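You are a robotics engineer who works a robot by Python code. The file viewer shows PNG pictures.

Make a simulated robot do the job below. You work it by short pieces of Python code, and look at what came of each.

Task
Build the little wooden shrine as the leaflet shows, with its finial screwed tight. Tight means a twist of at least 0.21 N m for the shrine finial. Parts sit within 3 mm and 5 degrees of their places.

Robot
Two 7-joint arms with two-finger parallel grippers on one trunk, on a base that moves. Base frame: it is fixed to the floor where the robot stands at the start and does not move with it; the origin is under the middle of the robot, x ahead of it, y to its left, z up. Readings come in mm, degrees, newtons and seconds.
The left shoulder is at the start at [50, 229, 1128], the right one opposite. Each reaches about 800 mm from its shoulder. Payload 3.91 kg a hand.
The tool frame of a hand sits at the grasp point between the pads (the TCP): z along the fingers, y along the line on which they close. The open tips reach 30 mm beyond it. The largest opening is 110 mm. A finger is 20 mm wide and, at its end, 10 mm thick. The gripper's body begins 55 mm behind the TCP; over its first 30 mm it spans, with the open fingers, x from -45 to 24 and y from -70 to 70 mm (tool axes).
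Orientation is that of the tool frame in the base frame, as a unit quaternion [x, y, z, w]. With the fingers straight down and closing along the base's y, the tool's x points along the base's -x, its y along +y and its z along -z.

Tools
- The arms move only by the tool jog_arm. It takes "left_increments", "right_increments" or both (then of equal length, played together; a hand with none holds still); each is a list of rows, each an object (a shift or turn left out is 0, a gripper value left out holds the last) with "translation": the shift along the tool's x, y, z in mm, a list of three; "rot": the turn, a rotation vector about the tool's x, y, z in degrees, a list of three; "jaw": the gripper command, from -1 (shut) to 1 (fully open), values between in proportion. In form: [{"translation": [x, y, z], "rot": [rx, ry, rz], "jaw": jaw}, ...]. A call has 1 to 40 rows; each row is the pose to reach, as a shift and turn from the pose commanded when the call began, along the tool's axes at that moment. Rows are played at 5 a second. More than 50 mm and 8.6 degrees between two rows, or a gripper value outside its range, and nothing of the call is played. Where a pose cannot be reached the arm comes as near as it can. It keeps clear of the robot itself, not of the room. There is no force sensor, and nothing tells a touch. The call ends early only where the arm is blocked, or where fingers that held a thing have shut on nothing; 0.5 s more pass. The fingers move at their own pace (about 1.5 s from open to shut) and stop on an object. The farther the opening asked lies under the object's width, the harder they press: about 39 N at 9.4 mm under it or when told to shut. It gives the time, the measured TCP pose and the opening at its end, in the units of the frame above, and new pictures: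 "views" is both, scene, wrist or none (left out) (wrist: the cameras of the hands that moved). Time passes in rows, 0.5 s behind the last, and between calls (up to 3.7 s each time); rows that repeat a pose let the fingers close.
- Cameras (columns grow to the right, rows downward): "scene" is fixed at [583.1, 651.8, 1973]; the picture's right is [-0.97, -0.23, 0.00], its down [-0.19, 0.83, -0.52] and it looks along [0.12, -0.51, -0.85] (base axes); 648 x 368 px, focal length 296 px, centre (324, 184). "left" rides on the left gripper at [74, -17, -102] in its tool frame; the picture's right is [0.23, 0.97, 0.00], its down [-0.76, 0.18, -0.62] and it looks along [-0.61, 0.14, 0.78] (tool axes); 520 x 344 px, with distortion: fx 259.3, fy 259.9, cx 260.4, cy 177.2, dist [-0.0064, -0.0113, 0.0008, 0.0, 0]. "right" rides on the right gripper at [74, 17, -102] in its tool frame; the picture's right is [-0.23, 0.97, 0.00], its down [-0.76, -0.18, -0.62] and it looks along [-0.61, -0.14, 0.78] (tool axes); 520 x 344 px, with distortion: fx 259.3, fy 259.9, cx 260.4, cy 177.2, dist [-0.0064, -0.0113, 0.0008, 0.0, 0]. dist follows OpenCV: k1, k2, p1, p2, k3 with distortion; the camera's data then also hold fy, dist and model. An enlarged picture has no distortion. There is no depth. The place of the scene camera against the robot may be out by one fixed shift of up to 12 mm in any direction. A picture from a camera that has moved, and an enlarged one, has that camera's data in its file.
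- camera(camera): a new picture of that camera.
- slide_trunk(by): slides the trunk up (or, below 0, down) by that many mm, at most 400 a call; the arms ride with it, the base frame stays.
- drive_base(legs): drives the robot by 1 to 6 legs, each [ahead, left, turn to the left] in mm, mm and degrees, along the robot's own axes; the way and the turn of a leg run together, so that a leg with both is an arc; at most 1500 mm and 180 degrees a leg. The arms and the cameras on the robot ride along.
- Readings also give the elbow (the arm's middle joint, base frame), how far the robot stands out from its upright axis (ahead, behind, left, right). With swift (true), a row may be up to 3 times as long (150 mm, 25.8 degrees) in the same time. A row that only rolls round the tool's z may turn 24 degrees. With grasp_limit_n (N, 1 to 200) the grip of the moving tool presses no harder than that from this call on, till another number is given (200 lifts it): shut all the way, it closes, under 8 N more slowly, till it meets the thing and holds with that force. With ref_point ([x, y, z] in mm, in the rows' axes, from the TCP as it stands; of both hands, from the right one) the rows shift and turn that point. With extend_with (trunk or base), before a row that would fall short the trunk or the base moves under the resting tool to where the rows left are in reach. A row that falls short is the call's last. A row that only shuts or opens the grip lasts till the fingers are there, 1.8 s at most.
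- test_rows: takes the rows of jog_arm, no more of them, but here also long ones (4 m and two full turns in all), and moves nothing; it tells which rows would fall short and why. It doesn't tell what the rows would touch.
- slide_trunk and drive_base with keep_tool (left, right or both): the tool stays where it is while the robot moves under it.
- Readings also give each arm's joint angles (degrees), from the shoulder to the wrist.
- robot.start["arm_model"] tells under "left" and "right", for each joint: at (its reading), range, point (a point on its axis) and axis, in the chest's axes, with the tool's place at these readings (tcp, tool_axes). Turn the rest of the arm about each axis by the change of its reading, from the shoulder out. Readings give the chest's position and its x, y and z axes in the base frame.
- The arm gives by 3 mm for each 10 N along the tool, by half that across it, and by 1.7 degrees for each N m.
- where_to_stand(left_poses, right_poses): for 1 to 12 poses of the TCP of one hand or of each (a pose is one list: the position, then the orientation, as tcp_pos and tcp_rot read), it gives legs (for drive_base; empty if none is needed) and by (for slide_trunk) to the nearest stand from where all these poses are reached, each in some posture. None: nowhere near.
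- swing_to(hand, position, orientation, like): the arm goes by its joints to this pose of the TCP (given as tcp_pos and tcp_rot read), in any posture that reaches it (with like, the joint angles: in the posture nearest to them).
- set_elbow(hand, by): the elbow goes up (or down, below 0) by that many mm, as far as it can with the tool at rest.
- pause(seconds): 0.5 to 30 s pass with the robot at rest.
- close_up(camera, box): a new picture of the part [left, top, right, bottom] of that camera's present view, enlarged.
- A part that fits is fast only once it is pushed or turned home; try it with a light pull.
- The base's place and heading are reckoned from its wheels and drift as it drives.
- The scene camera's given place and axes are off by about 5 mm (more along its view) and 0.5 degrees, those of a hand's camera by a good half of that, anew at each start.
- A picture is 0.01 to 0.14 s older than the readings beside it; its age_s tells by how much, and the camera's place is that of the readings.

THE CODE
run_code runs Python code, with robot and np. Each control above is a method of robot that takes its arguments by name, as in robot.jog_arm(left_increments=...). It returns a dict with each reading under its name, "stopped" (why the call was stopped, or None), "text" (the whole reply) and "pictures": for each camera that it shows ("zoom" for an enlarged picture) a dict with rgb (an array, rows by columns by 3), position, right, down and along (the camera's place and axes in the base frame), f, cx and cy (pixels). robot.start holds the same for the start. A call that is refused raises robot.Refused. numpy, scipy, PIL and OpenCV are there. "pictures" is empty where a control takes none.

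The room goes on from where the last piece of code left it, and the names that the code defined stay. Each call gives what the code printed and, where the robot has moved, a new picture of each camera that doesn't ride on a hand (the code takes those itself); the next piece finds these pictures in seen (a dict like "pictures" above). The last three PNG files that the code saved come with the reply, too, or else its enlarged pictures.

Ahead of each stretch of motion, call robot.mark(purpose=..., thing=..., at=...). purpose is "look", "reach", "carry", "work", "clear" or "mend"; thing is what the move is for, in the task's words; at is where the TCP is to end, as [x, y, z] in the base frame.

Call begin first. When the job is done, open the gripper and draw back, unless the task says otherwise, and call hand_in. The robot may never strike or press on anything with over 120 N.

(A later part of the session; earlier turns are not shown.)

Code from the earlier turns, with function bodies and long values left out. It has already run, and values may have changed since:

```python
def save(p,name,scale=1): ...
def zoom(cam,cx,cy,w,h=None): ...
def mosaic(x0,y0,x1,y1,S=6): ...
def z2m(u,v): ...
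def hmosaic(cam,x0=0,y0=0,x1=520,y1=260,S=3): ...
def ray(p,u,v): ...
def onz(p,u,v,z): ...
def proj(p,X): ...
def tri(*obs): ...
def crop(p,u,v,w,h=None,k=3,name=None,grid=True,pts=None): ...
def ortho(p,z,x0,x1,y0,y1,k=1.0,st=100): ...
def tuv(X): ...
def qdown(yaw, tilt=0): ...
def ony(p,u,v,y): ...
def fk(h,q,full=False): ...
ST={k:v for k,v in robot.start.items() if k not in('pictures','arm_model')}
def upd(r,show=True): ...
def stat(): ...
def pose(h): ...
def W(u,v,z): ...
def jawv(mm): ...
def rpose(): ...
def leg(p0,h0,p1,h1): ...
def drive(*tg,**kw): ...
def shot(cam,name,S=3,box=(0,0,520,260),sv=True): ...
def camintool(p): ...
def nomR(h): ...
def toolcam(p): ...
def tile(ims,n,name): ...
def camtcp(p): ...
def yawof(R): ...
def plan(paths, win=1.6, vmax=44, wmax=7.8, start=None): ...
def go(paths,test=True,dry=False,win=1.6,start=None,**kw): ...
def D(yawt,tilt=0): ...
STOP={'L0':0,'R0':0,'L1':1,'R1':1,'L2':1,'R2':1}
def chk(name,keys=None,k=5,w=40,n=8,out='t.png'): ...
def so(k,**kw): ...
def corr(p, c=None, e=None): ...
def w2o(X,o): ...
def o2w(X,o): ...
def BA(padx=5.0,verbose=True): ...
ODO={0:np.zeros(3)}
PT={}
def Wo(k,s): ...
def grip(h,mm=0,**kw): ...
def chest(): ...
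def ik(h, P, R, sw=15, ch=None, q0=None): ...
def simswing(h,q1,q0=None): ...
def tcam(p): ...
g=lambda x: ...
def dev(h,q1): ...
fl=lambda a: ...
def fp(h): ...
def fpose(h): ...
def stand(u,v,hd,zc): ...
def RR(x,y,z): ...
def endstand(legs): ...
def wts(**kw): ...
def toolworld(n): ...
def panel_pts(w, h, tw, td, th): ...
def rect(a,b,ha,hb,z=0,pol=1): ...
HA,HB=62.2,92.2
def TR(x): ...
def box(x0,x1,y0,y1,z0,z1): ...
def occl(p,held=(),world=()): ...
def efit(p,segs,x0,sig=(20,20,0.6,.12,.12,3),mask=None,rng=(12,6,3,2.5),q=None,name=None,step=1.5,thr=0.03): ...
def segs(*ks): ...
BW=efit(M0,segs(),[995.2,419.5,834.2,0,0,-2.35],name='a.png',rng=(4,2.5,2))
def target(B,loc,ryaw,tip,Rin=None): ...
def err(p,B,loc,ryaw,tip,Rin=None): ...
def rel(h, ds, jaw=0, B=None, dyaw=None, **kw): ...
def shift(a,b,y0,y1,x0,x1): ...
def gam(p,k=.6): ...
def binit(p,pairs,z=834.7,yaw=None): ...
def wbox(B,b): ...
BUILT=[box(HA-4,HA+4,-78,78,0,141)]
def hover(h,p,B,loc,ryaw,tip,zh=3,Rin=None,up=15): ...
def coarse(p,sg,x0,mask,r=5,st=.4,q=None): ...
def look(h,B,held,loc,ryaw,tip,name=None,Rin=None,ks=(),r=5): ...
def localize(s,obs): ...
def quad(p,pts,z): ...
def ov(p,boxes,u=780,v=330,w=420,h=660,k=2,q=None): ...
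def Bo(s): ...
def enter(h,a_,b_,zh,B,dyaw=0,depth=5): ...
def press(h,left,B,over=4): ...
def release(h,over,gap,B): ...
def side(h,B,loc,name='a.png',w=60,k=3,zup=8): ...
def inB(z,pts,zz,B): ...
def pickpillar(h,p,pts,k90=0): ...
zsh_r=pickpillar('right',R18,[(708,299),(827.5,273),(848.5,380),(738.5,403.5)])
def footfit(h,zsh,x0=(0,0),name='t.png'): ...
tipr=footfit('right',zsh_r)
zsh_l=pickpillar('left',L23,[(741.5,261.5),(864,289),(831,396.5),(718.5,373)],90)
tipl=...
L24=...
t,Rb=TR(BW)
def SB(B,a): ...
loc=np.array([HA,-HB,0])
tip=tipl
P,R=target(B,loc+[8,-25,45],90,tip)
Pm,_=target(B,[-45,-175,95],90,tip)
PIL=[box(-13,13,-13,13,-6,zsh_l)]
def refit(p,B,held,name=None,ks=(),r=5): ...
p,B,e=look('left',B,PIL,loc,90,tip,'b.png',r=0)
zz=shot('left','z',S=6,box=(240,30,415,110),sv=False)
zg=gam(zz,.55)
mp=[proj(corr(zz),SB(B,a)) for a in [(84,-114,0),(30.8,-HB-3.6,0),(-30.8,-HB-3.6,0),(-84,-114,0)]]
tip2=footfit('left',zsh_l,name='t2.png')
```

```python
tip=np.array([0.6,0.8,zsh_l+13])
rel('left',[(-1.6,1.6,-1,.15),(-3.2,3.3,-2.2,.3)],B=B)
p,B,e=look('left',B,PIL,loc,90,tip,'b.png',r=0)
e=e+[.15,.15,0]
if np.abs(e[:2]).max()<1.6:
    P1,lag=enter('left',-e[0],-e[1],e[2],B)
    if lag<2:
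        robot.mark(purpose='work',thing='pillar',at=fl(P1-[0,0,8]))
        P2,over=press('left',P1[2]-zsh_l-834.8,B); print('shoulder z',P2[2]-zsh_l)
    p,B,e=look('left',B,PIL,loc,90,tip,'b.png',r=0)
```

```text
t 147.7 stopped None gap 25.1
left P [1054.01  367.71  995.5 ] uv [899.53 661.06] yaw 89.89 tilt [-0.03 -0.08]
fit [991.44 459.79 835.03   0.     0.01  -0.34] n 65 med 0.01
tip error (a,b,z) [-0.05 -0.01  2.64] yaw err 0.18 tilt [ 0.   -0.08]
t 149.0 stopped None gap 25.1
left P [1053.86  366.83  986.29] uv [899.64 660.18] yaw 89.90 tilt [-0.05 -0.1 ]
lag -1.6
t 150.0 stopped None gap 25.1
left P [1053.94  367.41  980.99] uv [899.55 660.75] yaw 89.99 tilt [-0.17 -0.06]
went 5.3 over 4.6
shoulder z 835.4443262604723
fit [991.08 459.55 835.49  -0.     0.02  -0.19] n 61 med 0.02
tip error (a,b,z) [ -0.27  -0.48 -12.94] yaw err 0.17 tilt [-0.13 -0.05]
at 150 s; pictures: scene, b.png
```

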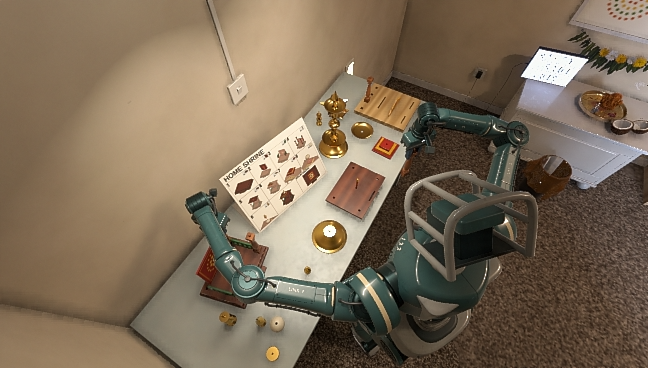

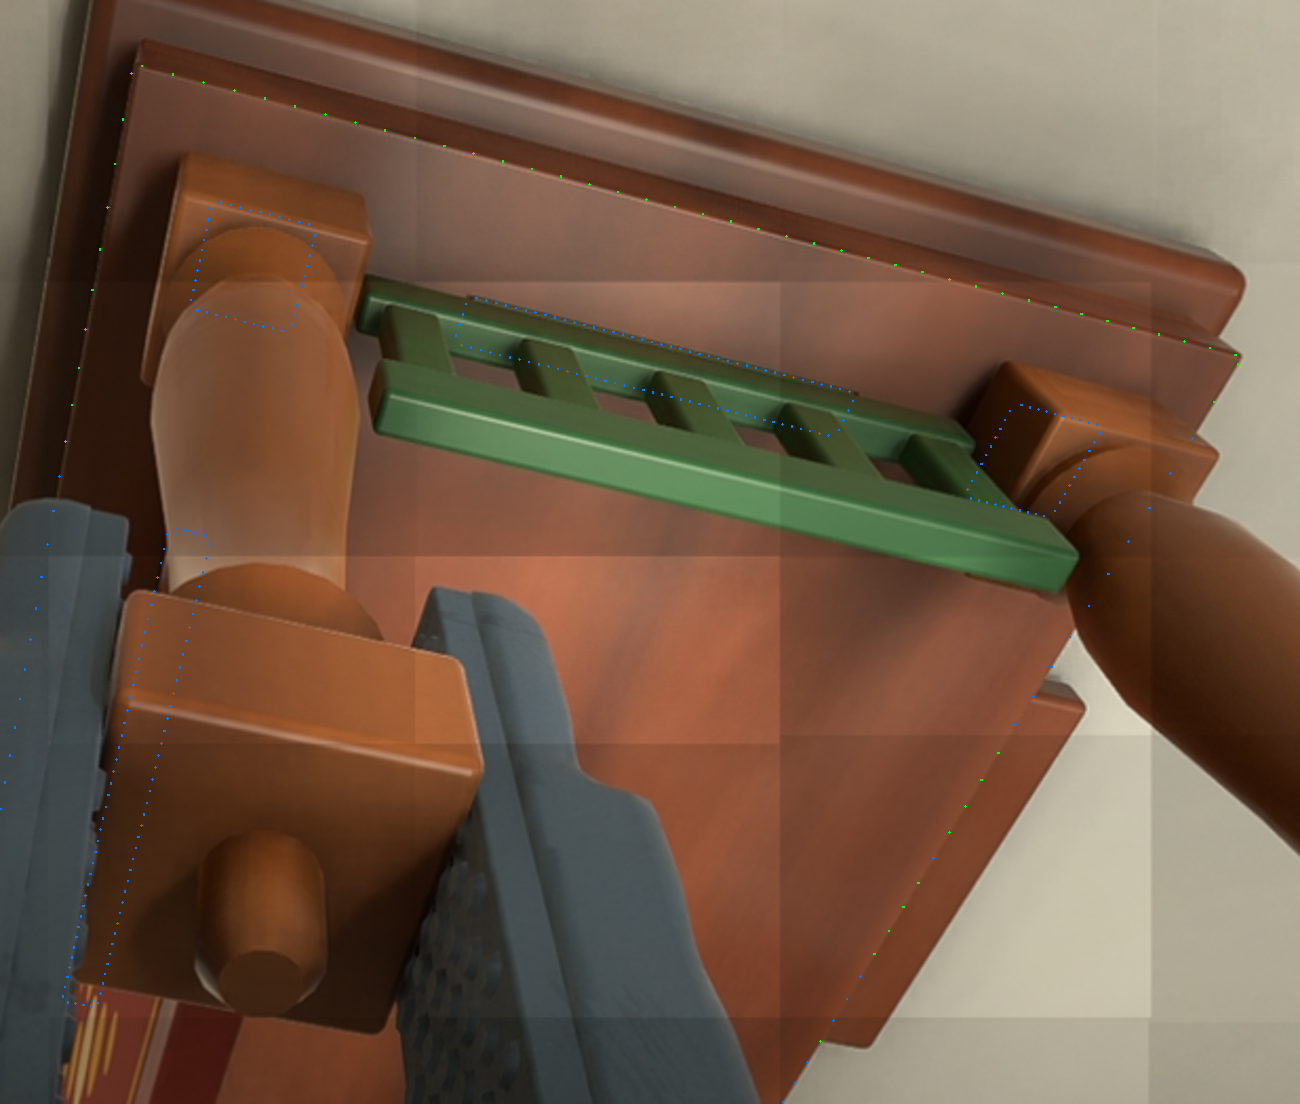

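```python
def tdrive(s,*tg):
    # targets in true table coordinates; s: the stop whose drift holds now
    return drive(*[(*tuv(w2o(W(u,v,0),ODO[s]))[:2],h+ODO[s][2]) for u,v,h in tg])
robot.mark(purpose='clear',thing='pillar',at=fl(RR(380,15,1090)))
release('left',over,44,B); BUILT.append(box(HA-13.5,HA+13.5,-HB-13.5,-HB+13.5,0,162))
hd=rpose()[1]
r=go({'left':[dict(d=[0,0,90],jaw=44),dict(P=RR(380,15,1090),R=qdown(hd+15))]})
if r:
    robot.mark(purpose='carry',thing='pillar',at=[935,530,979])
    tdrive(8,(198,530,27))
    L25=shot('left','L25'); R19=shot('right','R19'); STOP.update(L25=9,R19=9)
```

```text
t 150.8 stopped None gap 44.2
left P [1053.12  368.45  981.06] uv [898.45 661.5 ] yaw 89.80 tilt [ 0.05 -0.03]
rows 19
t 155.1 stopped None robot [308.1, 378.3, -44.9] uv [ 185.88  455.27 1127.2 ] out [446.0, 295.0, 359.0, 532.0]
  left [ 593.5  123.  1091. ] uv [531.2  291.89] yaw -29.32 zdir(deg) [0.03 0.11] gap 44.2 q [111.3, 18.1, -86.2, 99.6, -68.1, 96.7, -81.4] elb uv [ 620.04  575.07 1237.3 ]
  right [ 432.5  -67.4 1094.1] uv [433.22  62.6 ] yaw -52.36 zdir(deg) [-0.05 -0.1 ] gap 25.4 q [115.1, 54.5, -91.3, 110.1, -69.5, 102.8, -114.5] elb uv [ 171.28  -69.88 1211.6 ]
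legs [[ 5.13 94.22 56.44]]
t 158.1 stopped None robot [342.6, 464.7, 10.7] uv [ 188.62  545.77 1126.8 ] out [446.0, 295.0, 359.0, 532.0]
  left [ 712.9  549.7 1090.1] uv [520.01 734.84] yaw 25.88 zdir(deg) [-0.14  0.09] gap 44.2 q [111.3, 18.2, -86.2, 99.6, -68.1, 96.6, -81.3] elb uv [ 338.47  970.2  1236.3 ]
  right [ 777.4  308.8 1093.9] uv [652.42 523.51] yaw 2.75 zdir(deg) [ 0.12 -0.11] gap 25.4 q [115.1, 54.6, -91.3, 110.1, -69.5, 102.8, -114.5] elb uv [ 609.34  235.03 1212.4 ]
at 158 s; pictures: scene, L25.png, R19.png
```

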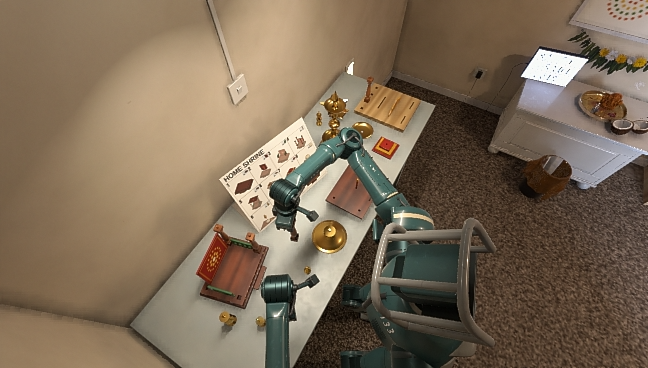

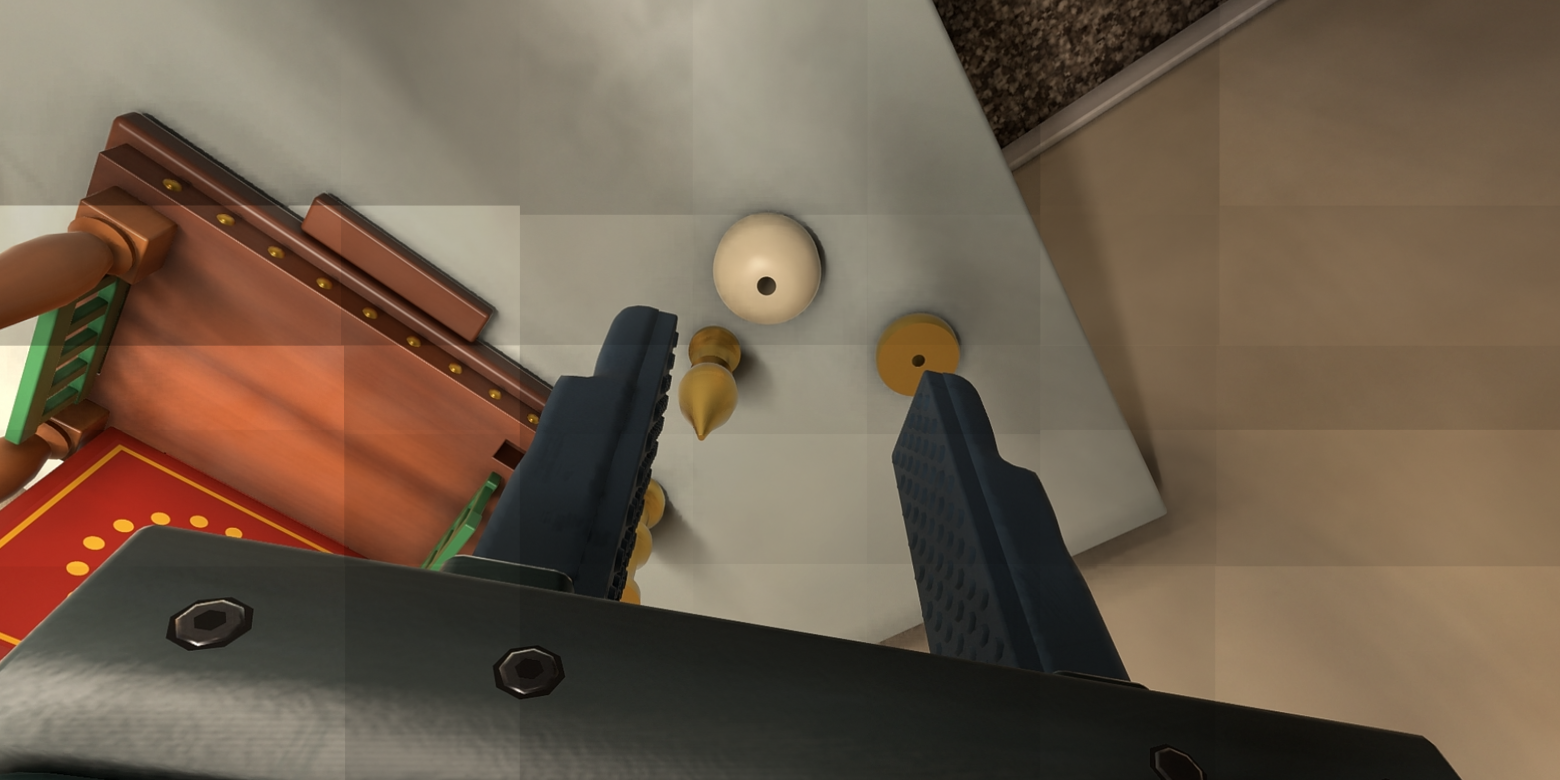

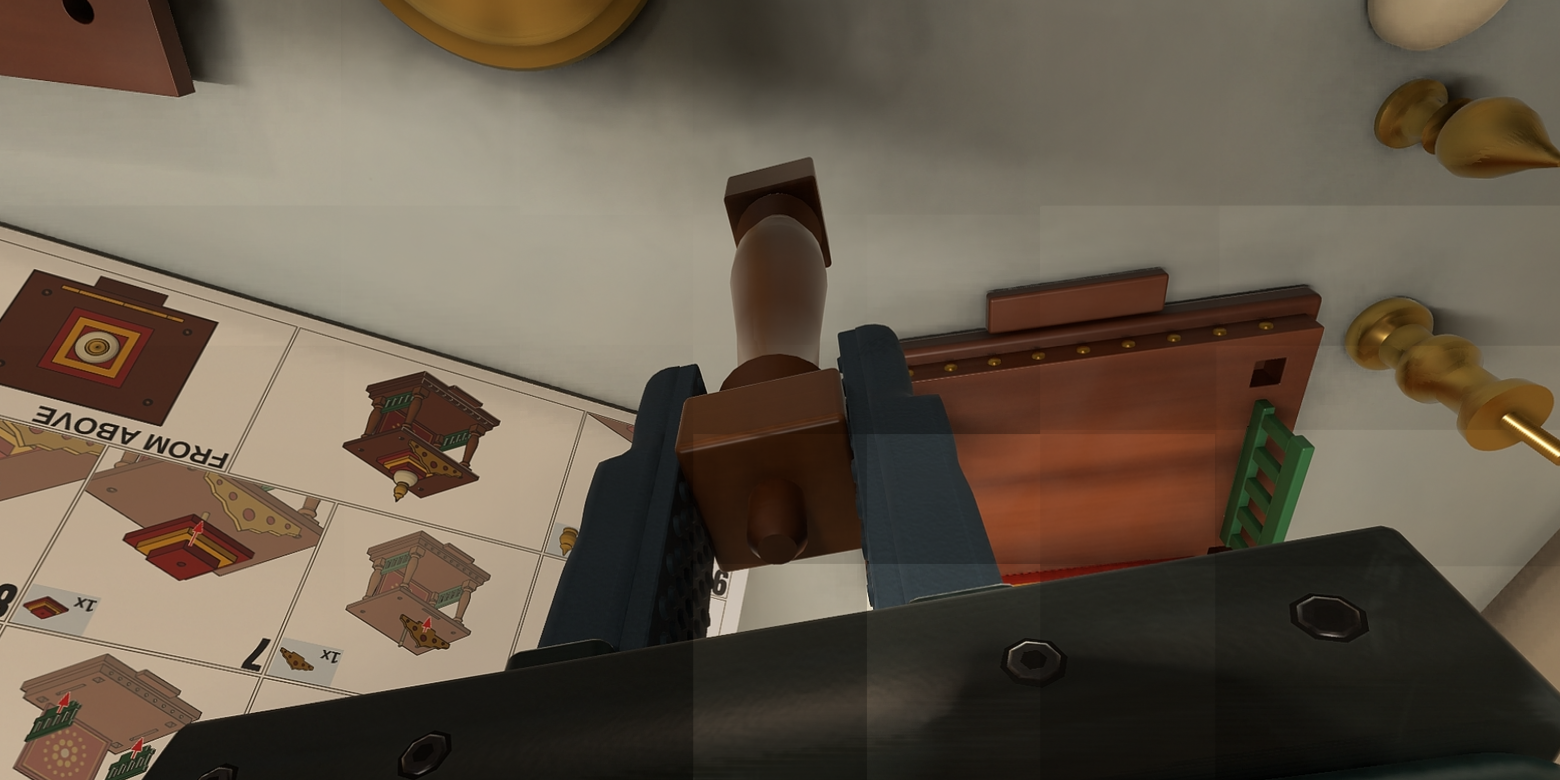

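```python
localize(9,[(L25,'domeh',(766,285.5)),(L25,'disc',(918,360)),(L25,'Cf-',(99,153)),(R19,'rcb+',(177,97)),(R19,'Hf+',(1268,372)),(R19,'Cf+',(1324,326))]); B=Bo(9); print(B,tuv(o2w(np.array(ST['left_elbow']),ODO[9])))
loc=np.array([-HA,HB,0]); tip=(footfit('right',zsh_r)+tipr)/2; print(tip)
P,R=target(B,loc+[-2.5,0,4],0,tip); print(ik('right',P,R,10))
robot.mark(purpose='carry',thing='pillar',at=fl(SB(B,loc+[0,0,zsh_r])))
r=go({'right':[dict(P=P+[-22,-15,32],R=R,jaw=0),dict(P=P+[-4,0,8],v=20),dict(P=P,v=8)]})
PIL=[box(-13,13,-13,13,-6,zsh_r)]
if r: p,B,e=look('right',B,PIL,loc,0,tip,'b.png',r=0); zs=side('left',B,loc,k=3)
```

```text
odo [-0.47 19.99  0.35] res [ 1.2 -0.8  1.2  0.1 -1.4 -3.7  3.4  0.1 -0.2  1.1  0.6  1.7]
[991.02 441.5  834.12   0.     0.    -2.03] [ 350.62  953.39 1236.3 ]
fit [  1.07   0.26 145.17   0.    -0.     0.02] n 72 med 0.26
[  1.09   0.33 158.17]
(array([  99.27,    3.06,  -97.51,   45.52,  -78.51,   91.55, -125.44]), np.float64(577.8952779944726), array([ 732.82,  309.63, 1174.27]))
rows 10
t 160.3 stopped None robot [342.6, 464.8, 10.8] uv [ 188.51  546.15 1126.3 ] out [641.0, 295.0, 359.0, 295.0]
  left [ 712.9  550.2 1090. ] uv [519.86 735.32] yaw 25.88 zdir(deg) [-0.14  0.09] gap 44.2 q [111.3, 18.1, -86.2, 99.6, -68.1, 96.7, -81.3] elb uv [ 338.47  970.2  1236.3 ]
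  right [932.2 535.2 995.5] uv [733.89 785.39] yaw -1.95 zdir(deg) [0. 0.] gap 25.4 q [98.9, 3.1, -96.9, 45.5, -79.2, 91.7, -125.3] elb uv [ 609.31  510.26 1173.5 ]
fit [988.53 440.94 834.89  -0.     0.    -1.94] n 58 med 0.21
tip error (a,b,z) [-1.7   1.1   3.23] yaw err 0.01 tilt [-0.02 -0.03]
at 168.9745223938692 153.06149009689264
at 160 s; pictures: scene, t.png, b.png, a.png
```

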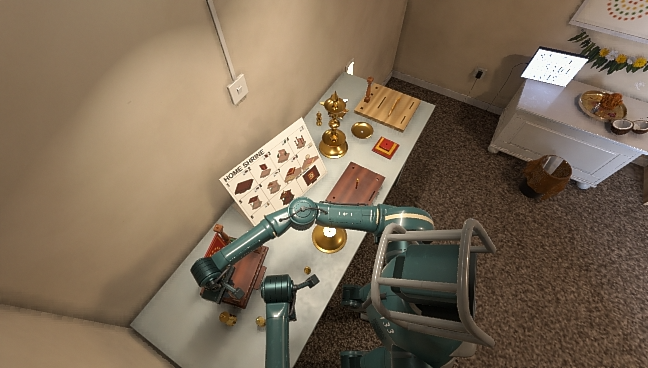

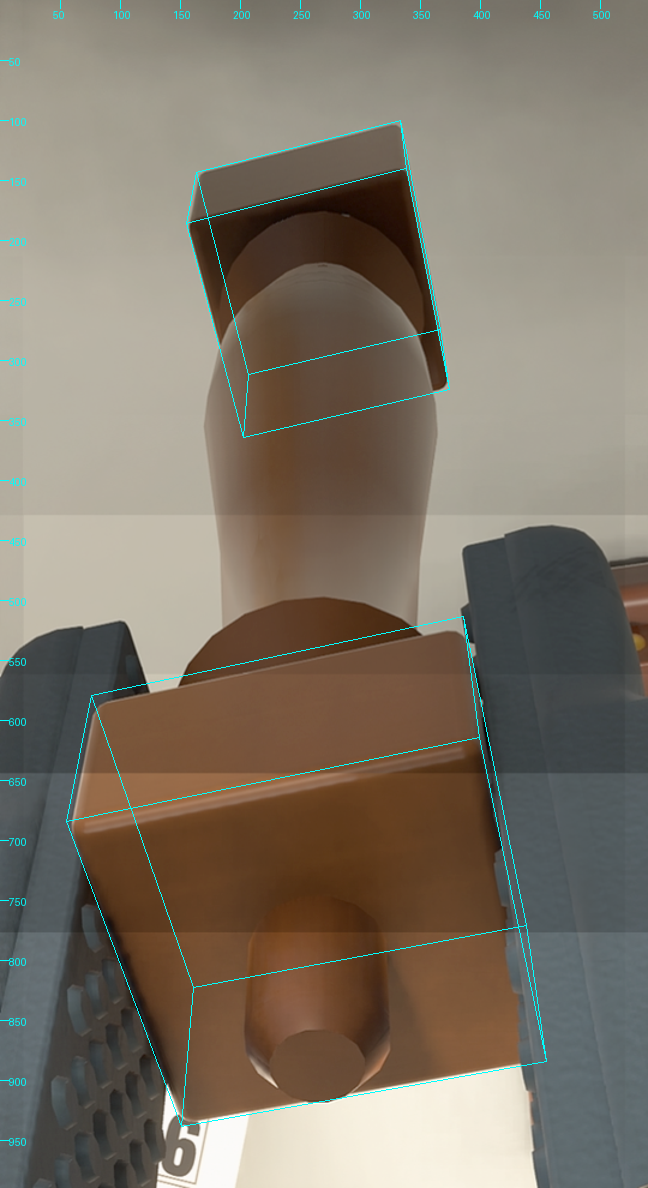

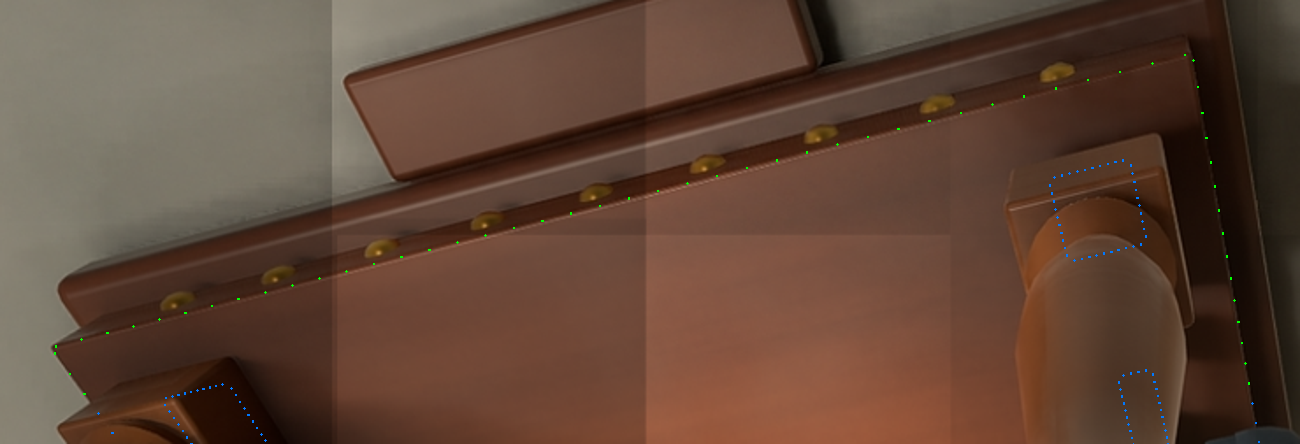

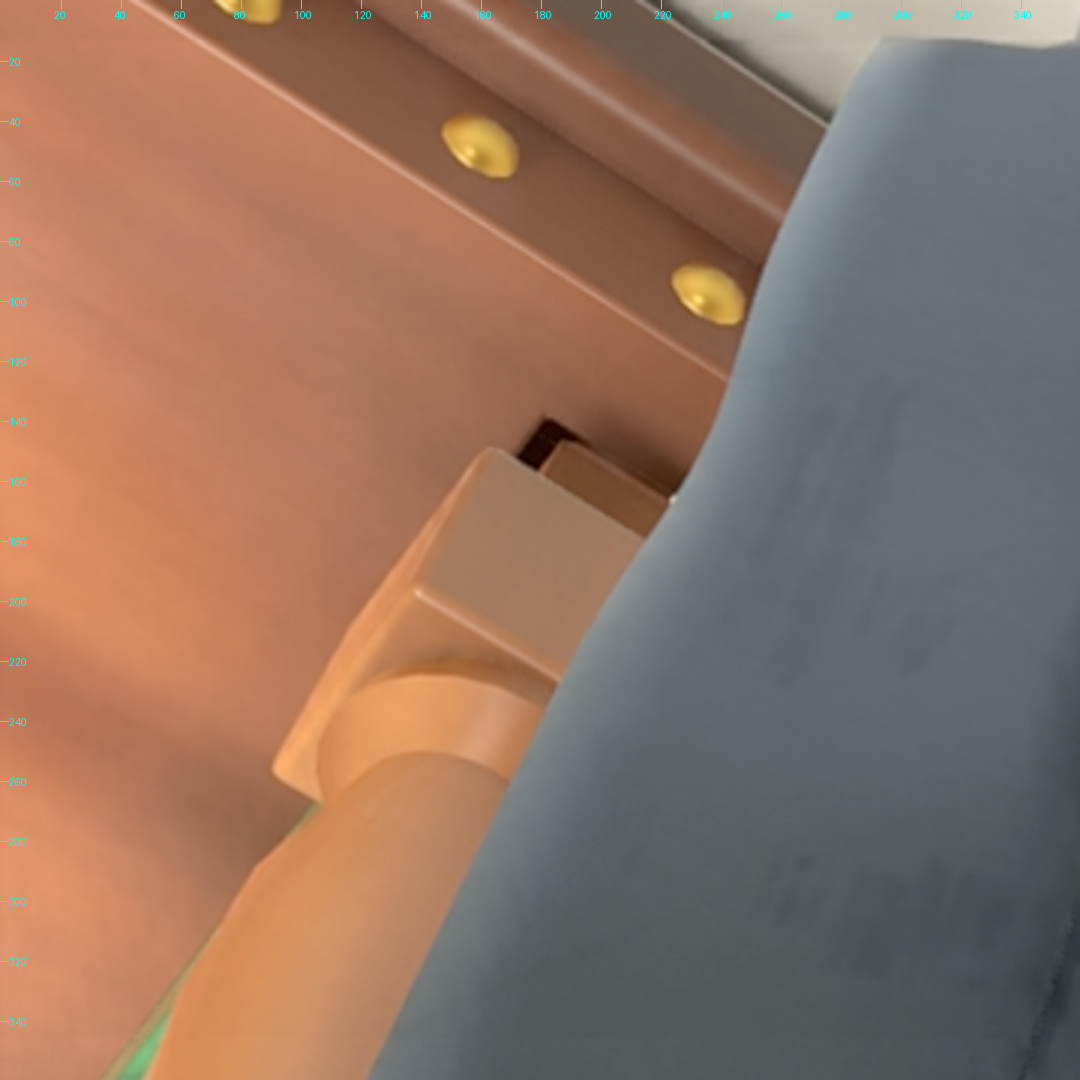

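```python
h_=inB(zs,[(182,138.5)],0,B)[0]; f_=inB(zs,[(163,147)],e[2]+13,B)[0]; t_=inB(zs,[(186.5,145)],e[2],B)[0]
o1=f_-h_+[5.0,5.1,0]; o2=t_-h_+[-.8,-.7,0]; print(o1,o2)
ee=(2*e[:2]+o1[:2]+o2[:2])/4; print(ee)
if np.abs(ee-e[:2]).max()<.6:
    P1,lag=enter('right',-ee[0],-ee[1],e[2],B)
    if lag<2:
        robot.mark(purpose='work',thing='pillar',at=fl(P1-[0,0,8]))
        P2,over=press('right',P1[2]-zsh_r-834.6,B); print('shoulder z',P2[2]-zsh_r)
zs=side('left',B,loc,k=2)
```

```text
[-1.52  1.17 16.23] [-2.16  0.88  3.23]
[-1.77  1.06]
t 161.5 stopped None gap 25.4
right P [931.99 533.83 987.51] uv [734.09 784.02] yaw -1.97 tilt [ 0.04 -0.07]
lag -0.2
t 162.3 stopped None gap 25.4
right P [931.67 534.76 980.03] uv [733.52 784.81] yaw -1.98 tilt [ 0.11 -0.05]
went 7.5 over 4.3
shoulder z 834.8572779809051
at 168.8405198799428 153.40178417228066
at 162 s; pictures: scene, a.png
```

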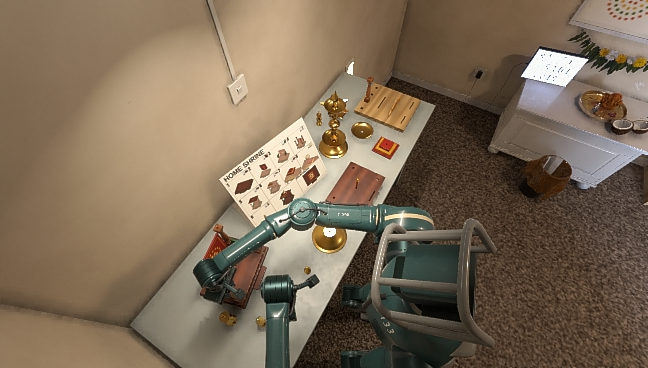

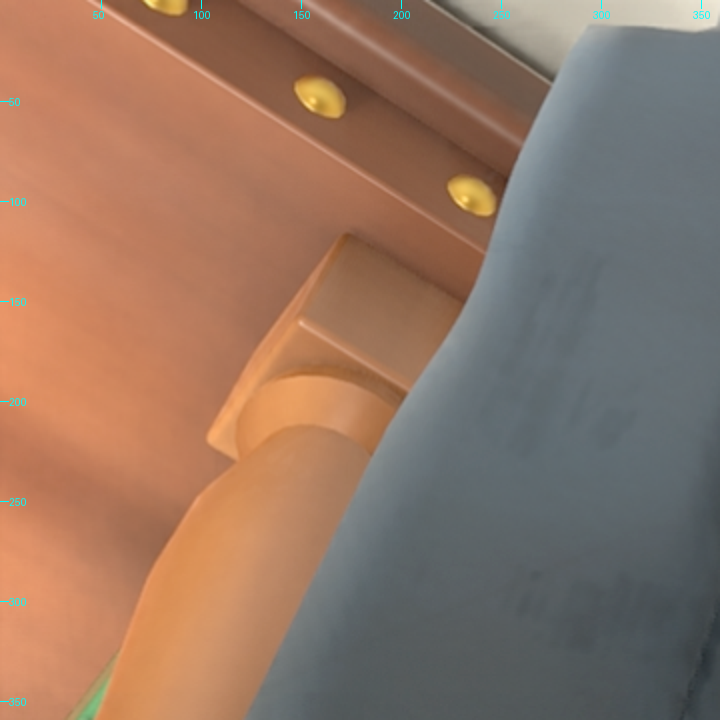

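```python
robot.mark(purpose='clear',thing='pillar',at=fl(RR(410,-240,1060)))
release('right',over,42,B); BUILT.append(box(-HA-13.5,-HA+13.5,HB-13.5,HB+13.5,0,162))
hd=rpose()[1]
r=go({'right':[dict(d=[0,0,88],jaw=42),dict(P=RR(410,-240,1060),R=qdown(hd-55))]})
if r:
    robot.mark(purpose='reach',thing='pillar',at=fl(W(798,-380,968)))
    tdrive(9,(183,370,0),(190,-445,0))
    L26=shot('left','L26'); STOP.update(L26=10)
    S16=shot('scene','S16',S=6,box=(180,205,288,320),sv=False); crop(S16,320,360,480,620,k=2,name='s.png'); efit(S16,segs('top','b+'),BW,rng=(4,2.5,2),mask=occl(S16,(),[wbox(BW,b) for b in BUILT]))
```

```text
t 163.2 stopped None gap 42.1
right P [931.71 534.88 980.02] uv [733.52 784.93] yaw -1.98 tilt [ 0.1  -0.07]
rows 10
t 165.6 stopped None robot [342.6, 464.8, 10.8] uv [ 188.51  546.15 1126.4 ] out [470.0, 295.0, 360.0, 538.0]
  left [ 715.4  550.5 1090.5] uv [522.16 736.34] yaw 25.88 zdir(deg) [-0.14  0.09] gap 44.2 q [111.3, 18.2, -86.2, 99.6, -68.1, 96.7, -81.3] elb uv [ 337.91  971.7  1237.1 ]
  right [ 788.6  306.3 1058.7] uv [663.86 524.41] yaw -44.41 zdir(deg) [-0.02  0.26] gap 42.1 q [113.4, 55.7, -96.0, 110.6, -72.8, 97.5, -69.6] elb uv [ 607.65  231.69 1202.7 ]
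legs [[ -52.95 -153.63  -27.3 ]
 [   7.   -815.      0.  ]]
t 174.7 stopped None robot [61.5, -475.3, -16.0] uv [ 198.52 -436.02 1128.1 ] out [471.0, 295.0, 359.0, 538.0]
  left [ 433.1 -567.6 1089.9] uv [ 580.71 -415.36] yaw -0.69 zdir(deg) [-0.11  0.12] gap 44.2 q [111.3, 18.2, -86.2, 99.6, -68.1, 96.7, -81.3] elb uv [ 519.81 -122.85 1240.1 ]
  right [ 391.1 -818.5 1059.4] uv [ 614.25 -667.53] yaw -70.88 zdir(deg) [-0.05  0.32] gap 42.1 q [113.4, 55.5, -96.0, 110.3, -72.7, 97.6, -69.8] elb uv [ 434.22 -904.88 1201.2 ]
fit [995.26 419.26 834.21  -0.    -0.02  -2.39] n 115 med 0.05
at 175 s; pictures: scene, L26.png, s.png
```

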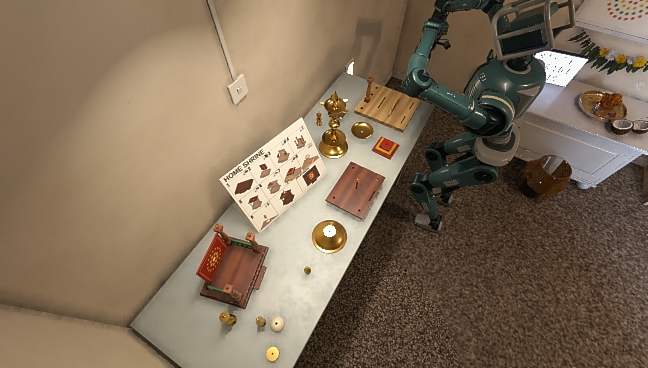

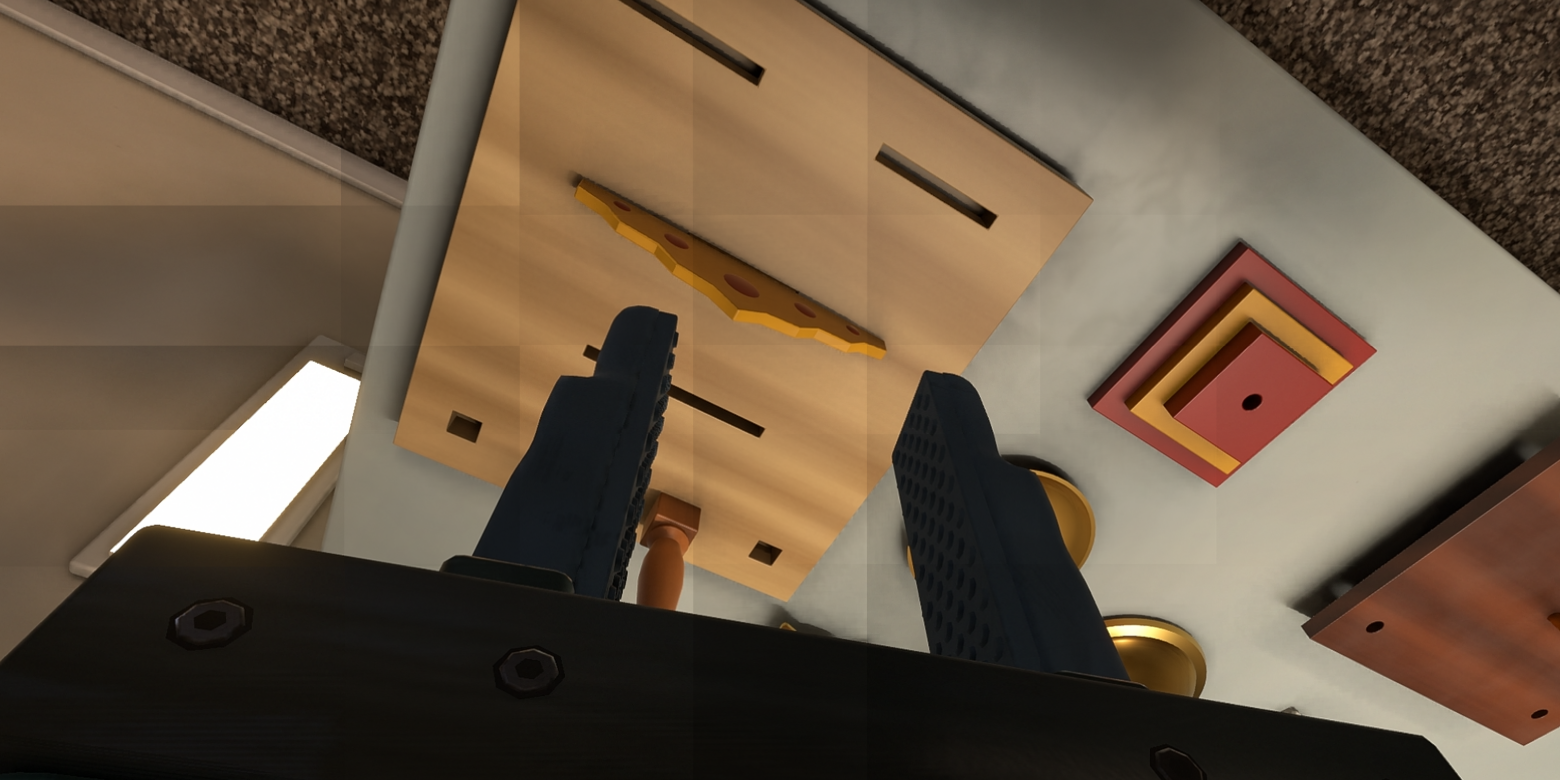

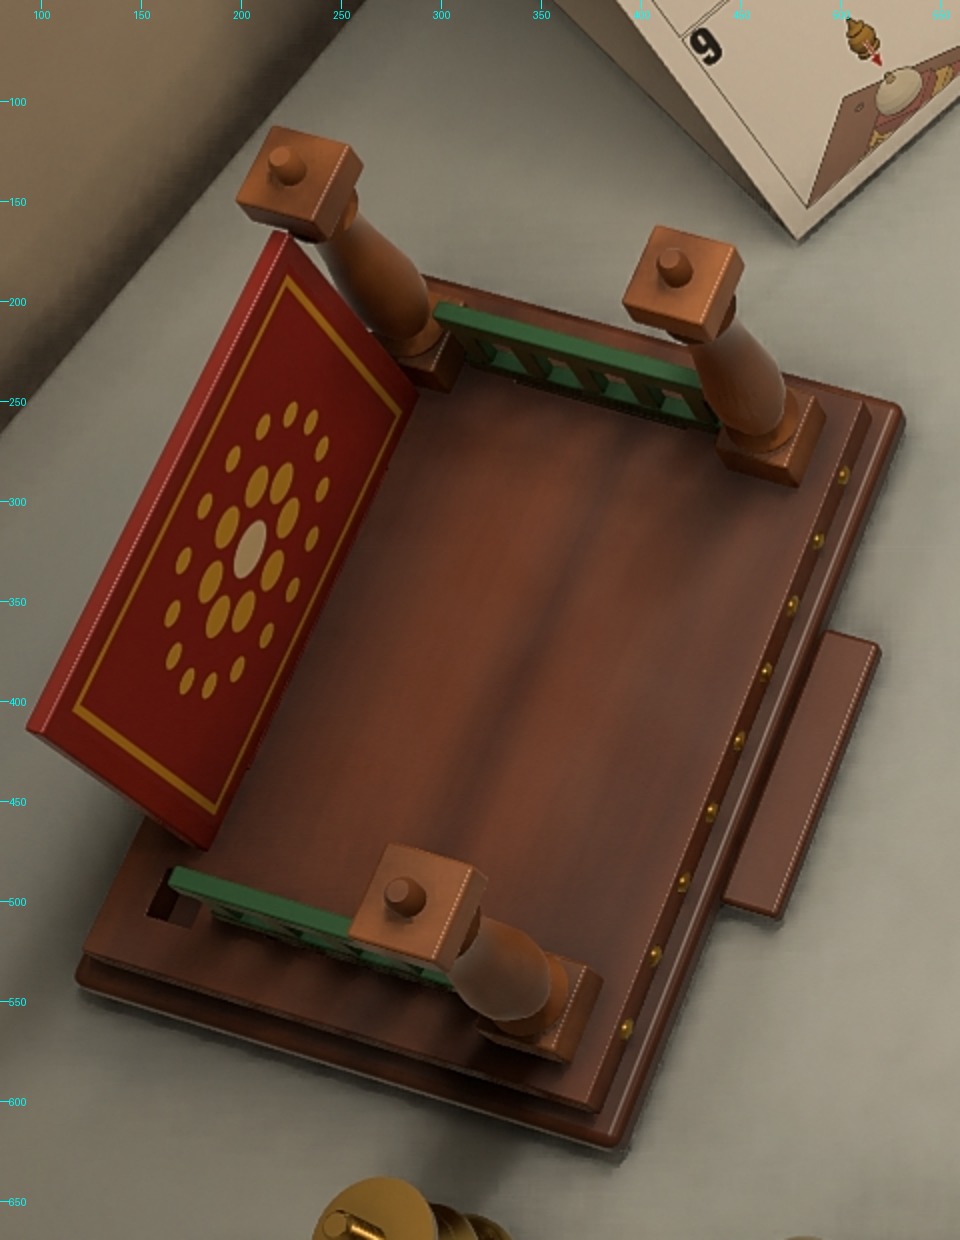

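```python
localize(10,[(L26,'trf+',(1094,199)),(L26,'trb+',(788,602)),(L26,'stf-',(1243,242)),(L26,'stf+',(1376,351)),(L26,'stb+',(1217,488)),(L26,'rb-',(1374.5,627)),(L26,'cr-b',(573,196))])
p2=Wo('p2peg',10); ty=ODO[10][2]-0.2; print(tuv(p2))
go({'left':[dict(P=[p2[0],p2[1],1030],R=D(90+ty),jaw=44)]})
L27=shot('left','L27'); STOP['L27']=10; crop(L27,780,260,300,340,k=3,name='a.png')
```

```text
odo [ 7.21 23.02  0.93] res [-0.4  0.4 -1.9 -0.9  4.3  3.8  0.2 -1.5 -1.3 -1.5 -0.5 -1.8  0.6  0.7]
[ 794.78 -369.56  985.15]
rows 11
t 177.3 stopped None robot [61.6, -475.2, -16.0] uv [ 198.78 -435.52 1127.7 ] out [653.0, 295.0, 297.0, 537.0]
  left [ 651.3 -584.8 1029.6] uv [ 794.33 -367.72] yaw 73.58 zdir(deg) [0. 0.] gap 44.2 q [102.7, 3.8, -98.2, 43.7, -76.0, 94.2, -50.9] elb uv [ 548.45 -201.09 1189.6 ]
  right [ 390.8 -819.3 1057.9] uv [ 614.2  -668.38] yaw -70.88 zdir(deg) [-0.05  0.32] gap 42.1 q [113.4, 55.5, -96.1, 110.3, -72.7, 97.6, -69.8] elb uv [ 434.22 -904.88 1201.2 ]
at 177 s; pictures: scene, L27.png, a.png
```

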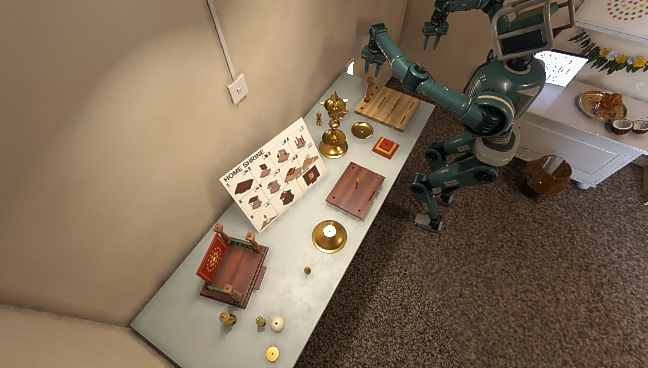

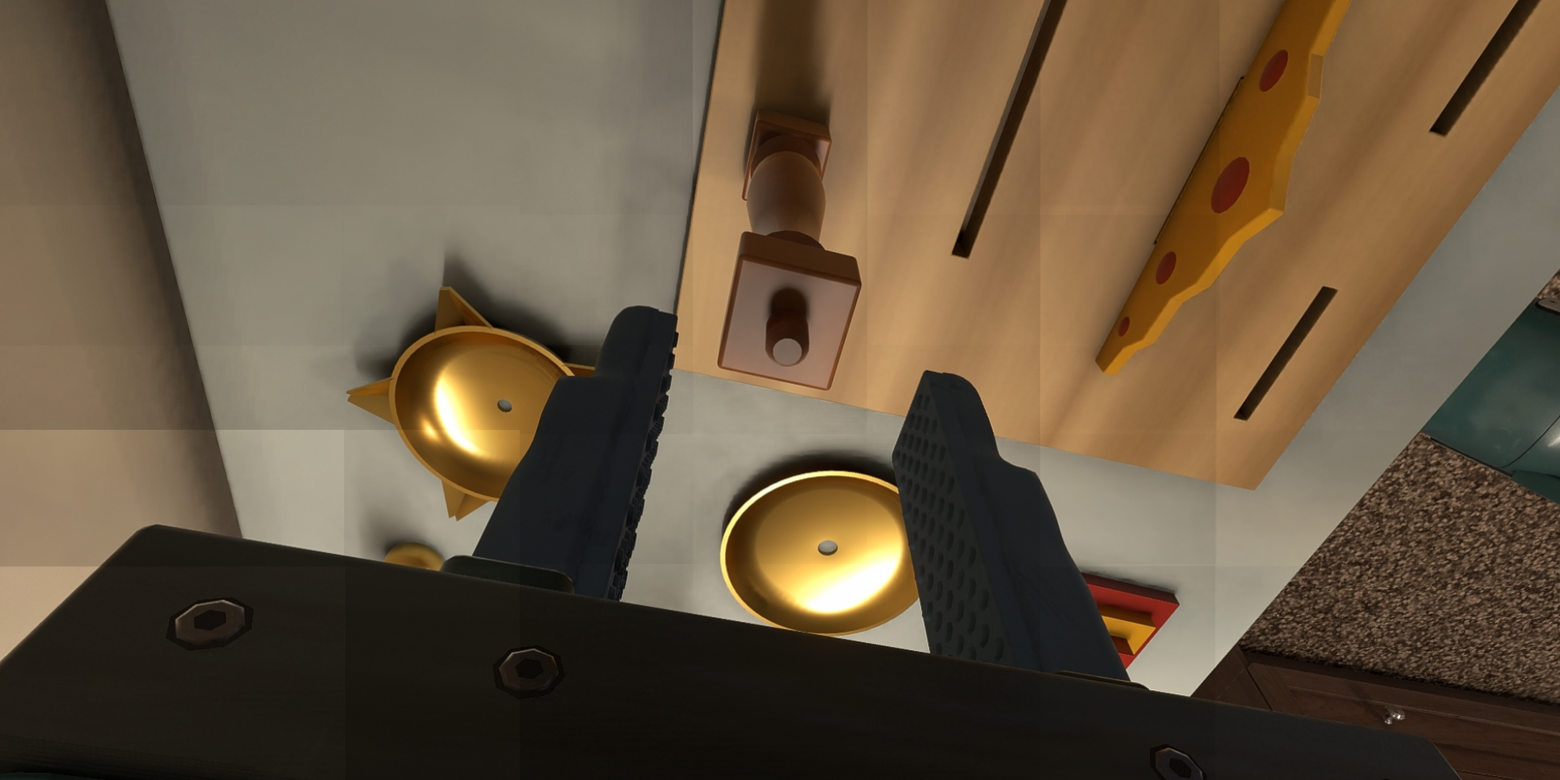

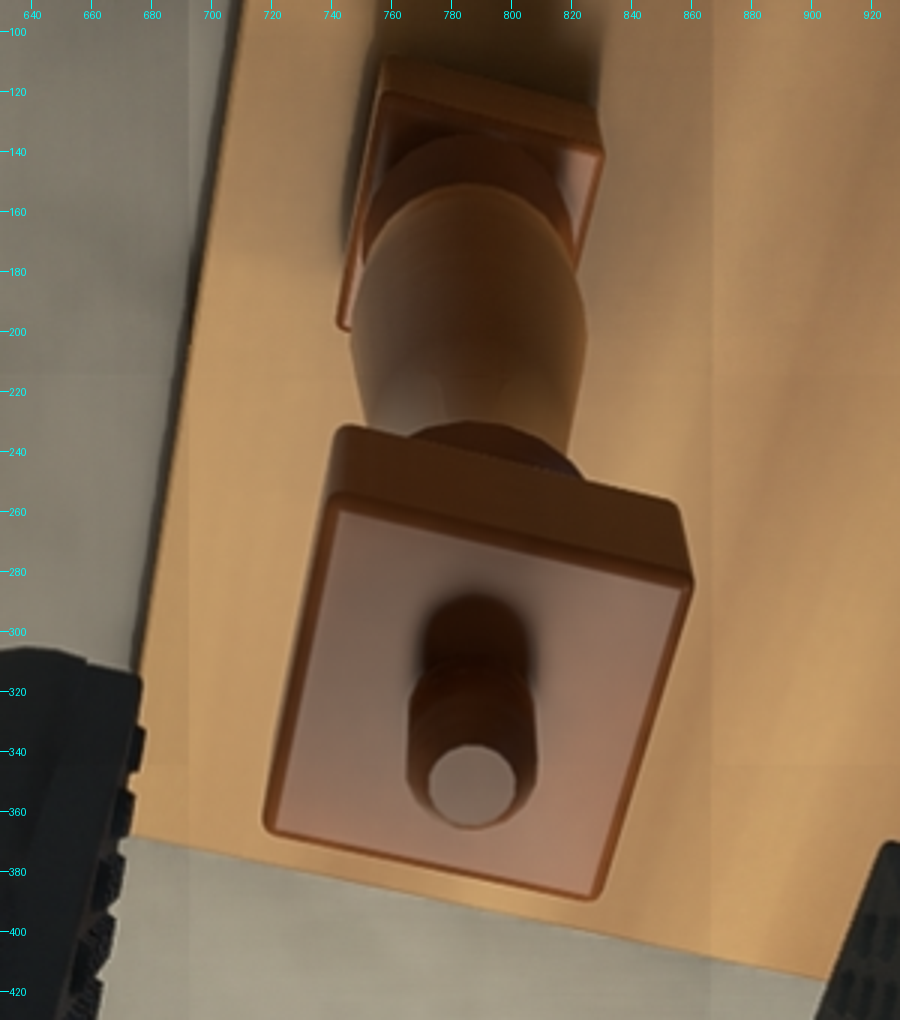

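```python
CR={}
for n,a,b in [('peakf',(738,309),(1284,213)),('peakb',(734,319),(1270,209)),('+f',(886,351),(1116,376)),('+b',(882,360),(1105,373))]:
    X,e=tri((corr(L26),*a),(corr(L27),*b)); CR[n]=X; print(n,tuv(X),e)
print(tuv(Wo('cr-f',10)),tuv(Wo('cr-b',10)))
zsh_l=pickpillar('left',L27,[(739,254.5),(861.5,282),(828.5,390.5),(716,366.5)],90)
if zsh_l:
    robot.mark(purpose='carry',thing='pillar',at=[1061,509,979])
    go({'left':[dict(d=[0,0,16],v=7,jaw=0),dict(d=[0,0,20],v=20)]})
    tipl=footfit('left',zsh_l); print(tipl)
```

```text
peakf [ 642.48 -402.49  876.36] [0.9 0.9]
peakb [ 647.31 -402.18  876.14] [1.18 1.18]
+f [ 641.5  -322.88  835.55] [0.89 0.89]
+b [ 646.45 -322.39  835.39] [1.43 1.43]
[ 643.22 -481.21  834.46] [ 648.7  -480.97  835.18]
centre [ 795.82 -370.72  973.02] sides [25.54 25.53 25.68 25.26] yaw -16.343808061569565
rows 5
t 178.6 stopped None robot [61.6, -475.2, -16.0] uv [ 198.78 -435.52 1127.7 ] out [654.0, 295.0, 304.0, 537.0]
  left [ 650.8 -587.6  967.6] uv [ 794.68 -370.54] yaw 73.49 zdir(deg) [0. 0.] gap 44.2 q [97.2, 4.8, -100.0, 46.6, -78.4, 88.3, -49.5] elb uv [ 552.05 -194.43 1162.2 ]
  right [ 390.8 -819.3 1057.9] uv [ 614.2  -668.38] yaw -70.88 zdir(deg) [-0.05  0.32] gap 42.1 q [113.4, 55.5, -96.0, 110.3, -72.7, 97.6, -69.8] elb uv [ 434.22 -904.88 1201.2 ]
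left P [ 650.86 -587.63  967.7 ] uv [ 794.74 -370.55] yaw 73.48 tilt [-0.02  0.15]
fit [ -0.52   0.71 144.74   0.     0.    -0.06] n 72 med 0.02
left P [ 650.33 -587.36  967.1 ] uv [ 794.16 -370.44] yaw 73.76 tilt [0.09 0.1 ]
gap 25.2 zsh 144.4365288265301
rows 5
t 181.2 stopped None robot [61.6, -475.2, -16.0] uv [ 198.75 -435.43 1127.7 ] out [654.0, 295.0, 300.0, 537.0]
  left [ 651.  -585.9 1004.8] uv [ 794.37 -368.86] yaw 73.83 zdir(deg) [0.02 0.16] gap 25.2 q [100.4, 4.3, -98.6, 45.0, -77.3, 91.9, -50.0] elb uv [ 551.03 -196.21 1181.8 ]
  right [ 390.9 -819.2 1058. ] uv [ 614.26 -668.26] yaw -70.88 zdir(deg) [-0.05  0.32] gap 42.1 q [113.4, 55.5, -96.0, 110.3, -72.7, 97.6, -69.8] elb uv [ 434.22 -904.88 1201.2 ]
fit [  0.49   0.36 144.44  -0.    -0.     0.11] n 72 med 0.30
[  0.49   0.39 157.44]
at 181 s; pictures: scene, t.png
```

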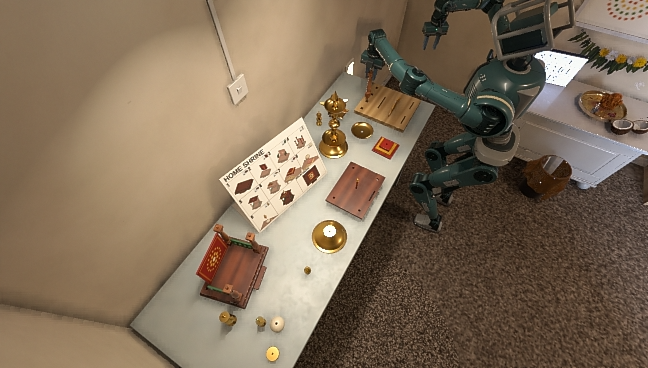

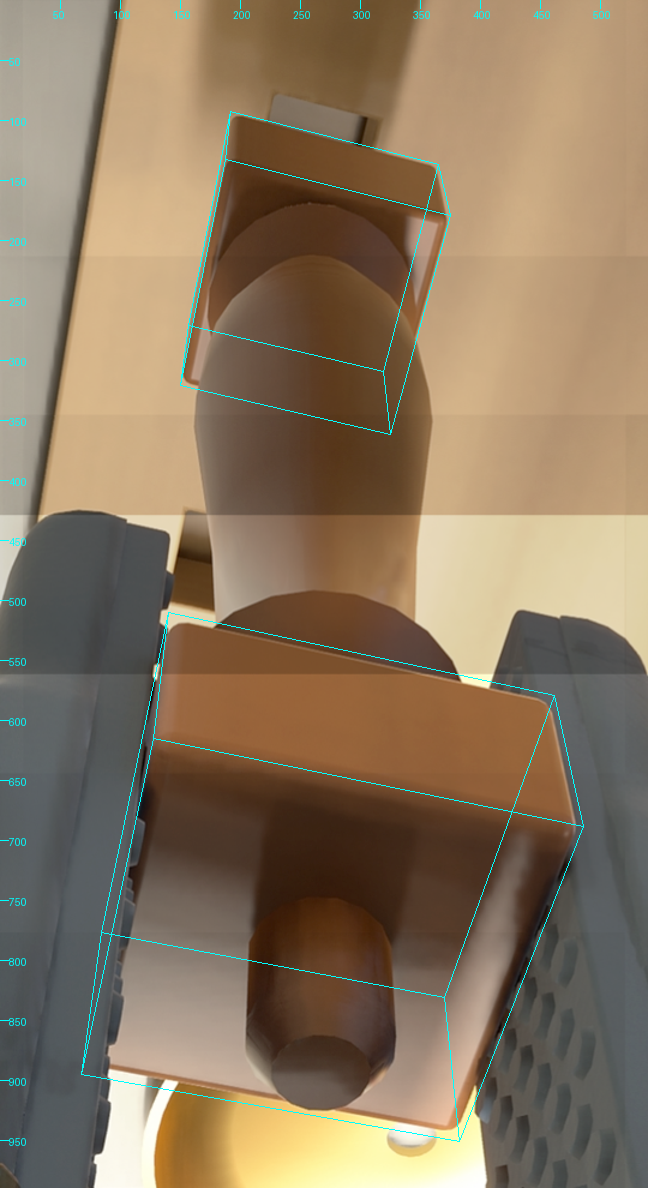

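```python
hd=rpose()[1]
robot.mark(purpose='reach',thing='crest',at=fl(W(645,-402,862)))
r=go({'left':[dict(P=W(745,-310,1075),jaw=0),dict(P=RR(410,250,1095),R=qdown(hd+115))],'right':[dict(P=W(618,-640,1045),R=D(-68),jaw=36),dict(P=W(645,-402,928),R=D(-90+ty))]})
R20=shot('right','R20'); STOP['R20']=10
```

```text
rows 10
t 183.8 stopped None robot [61.6, -475.2, -16.0] uv [ 198.75 -435.43 1127.5 ] out [505.0, 295.0, 538.0, 316.0]
  left [ 525.  -348.4 1094.3] uv [ 604.17 -178.84] yaw 99.17 zdir(deg) [-0.09  0.07] gap 25.2 q [120.6, 55.2, -99.0, 107.5, -68.4, 100.3, -12.1] elb uv [ 406.74   40.86 1222.3 ]
  right [ 500.  -575.2  927.9] uv [ 646.89 -402.98] yaw -106.58 zdir(deg) [-0.21 -0.3 ] gap 36.0 q [98.4, 8.6, -102.3, 86.0, -80.8, 80.0, -13.8] elb uv [ 561.44 -684.28 1171.2 ]
at 184 s; pictures: scene, R20.png
```

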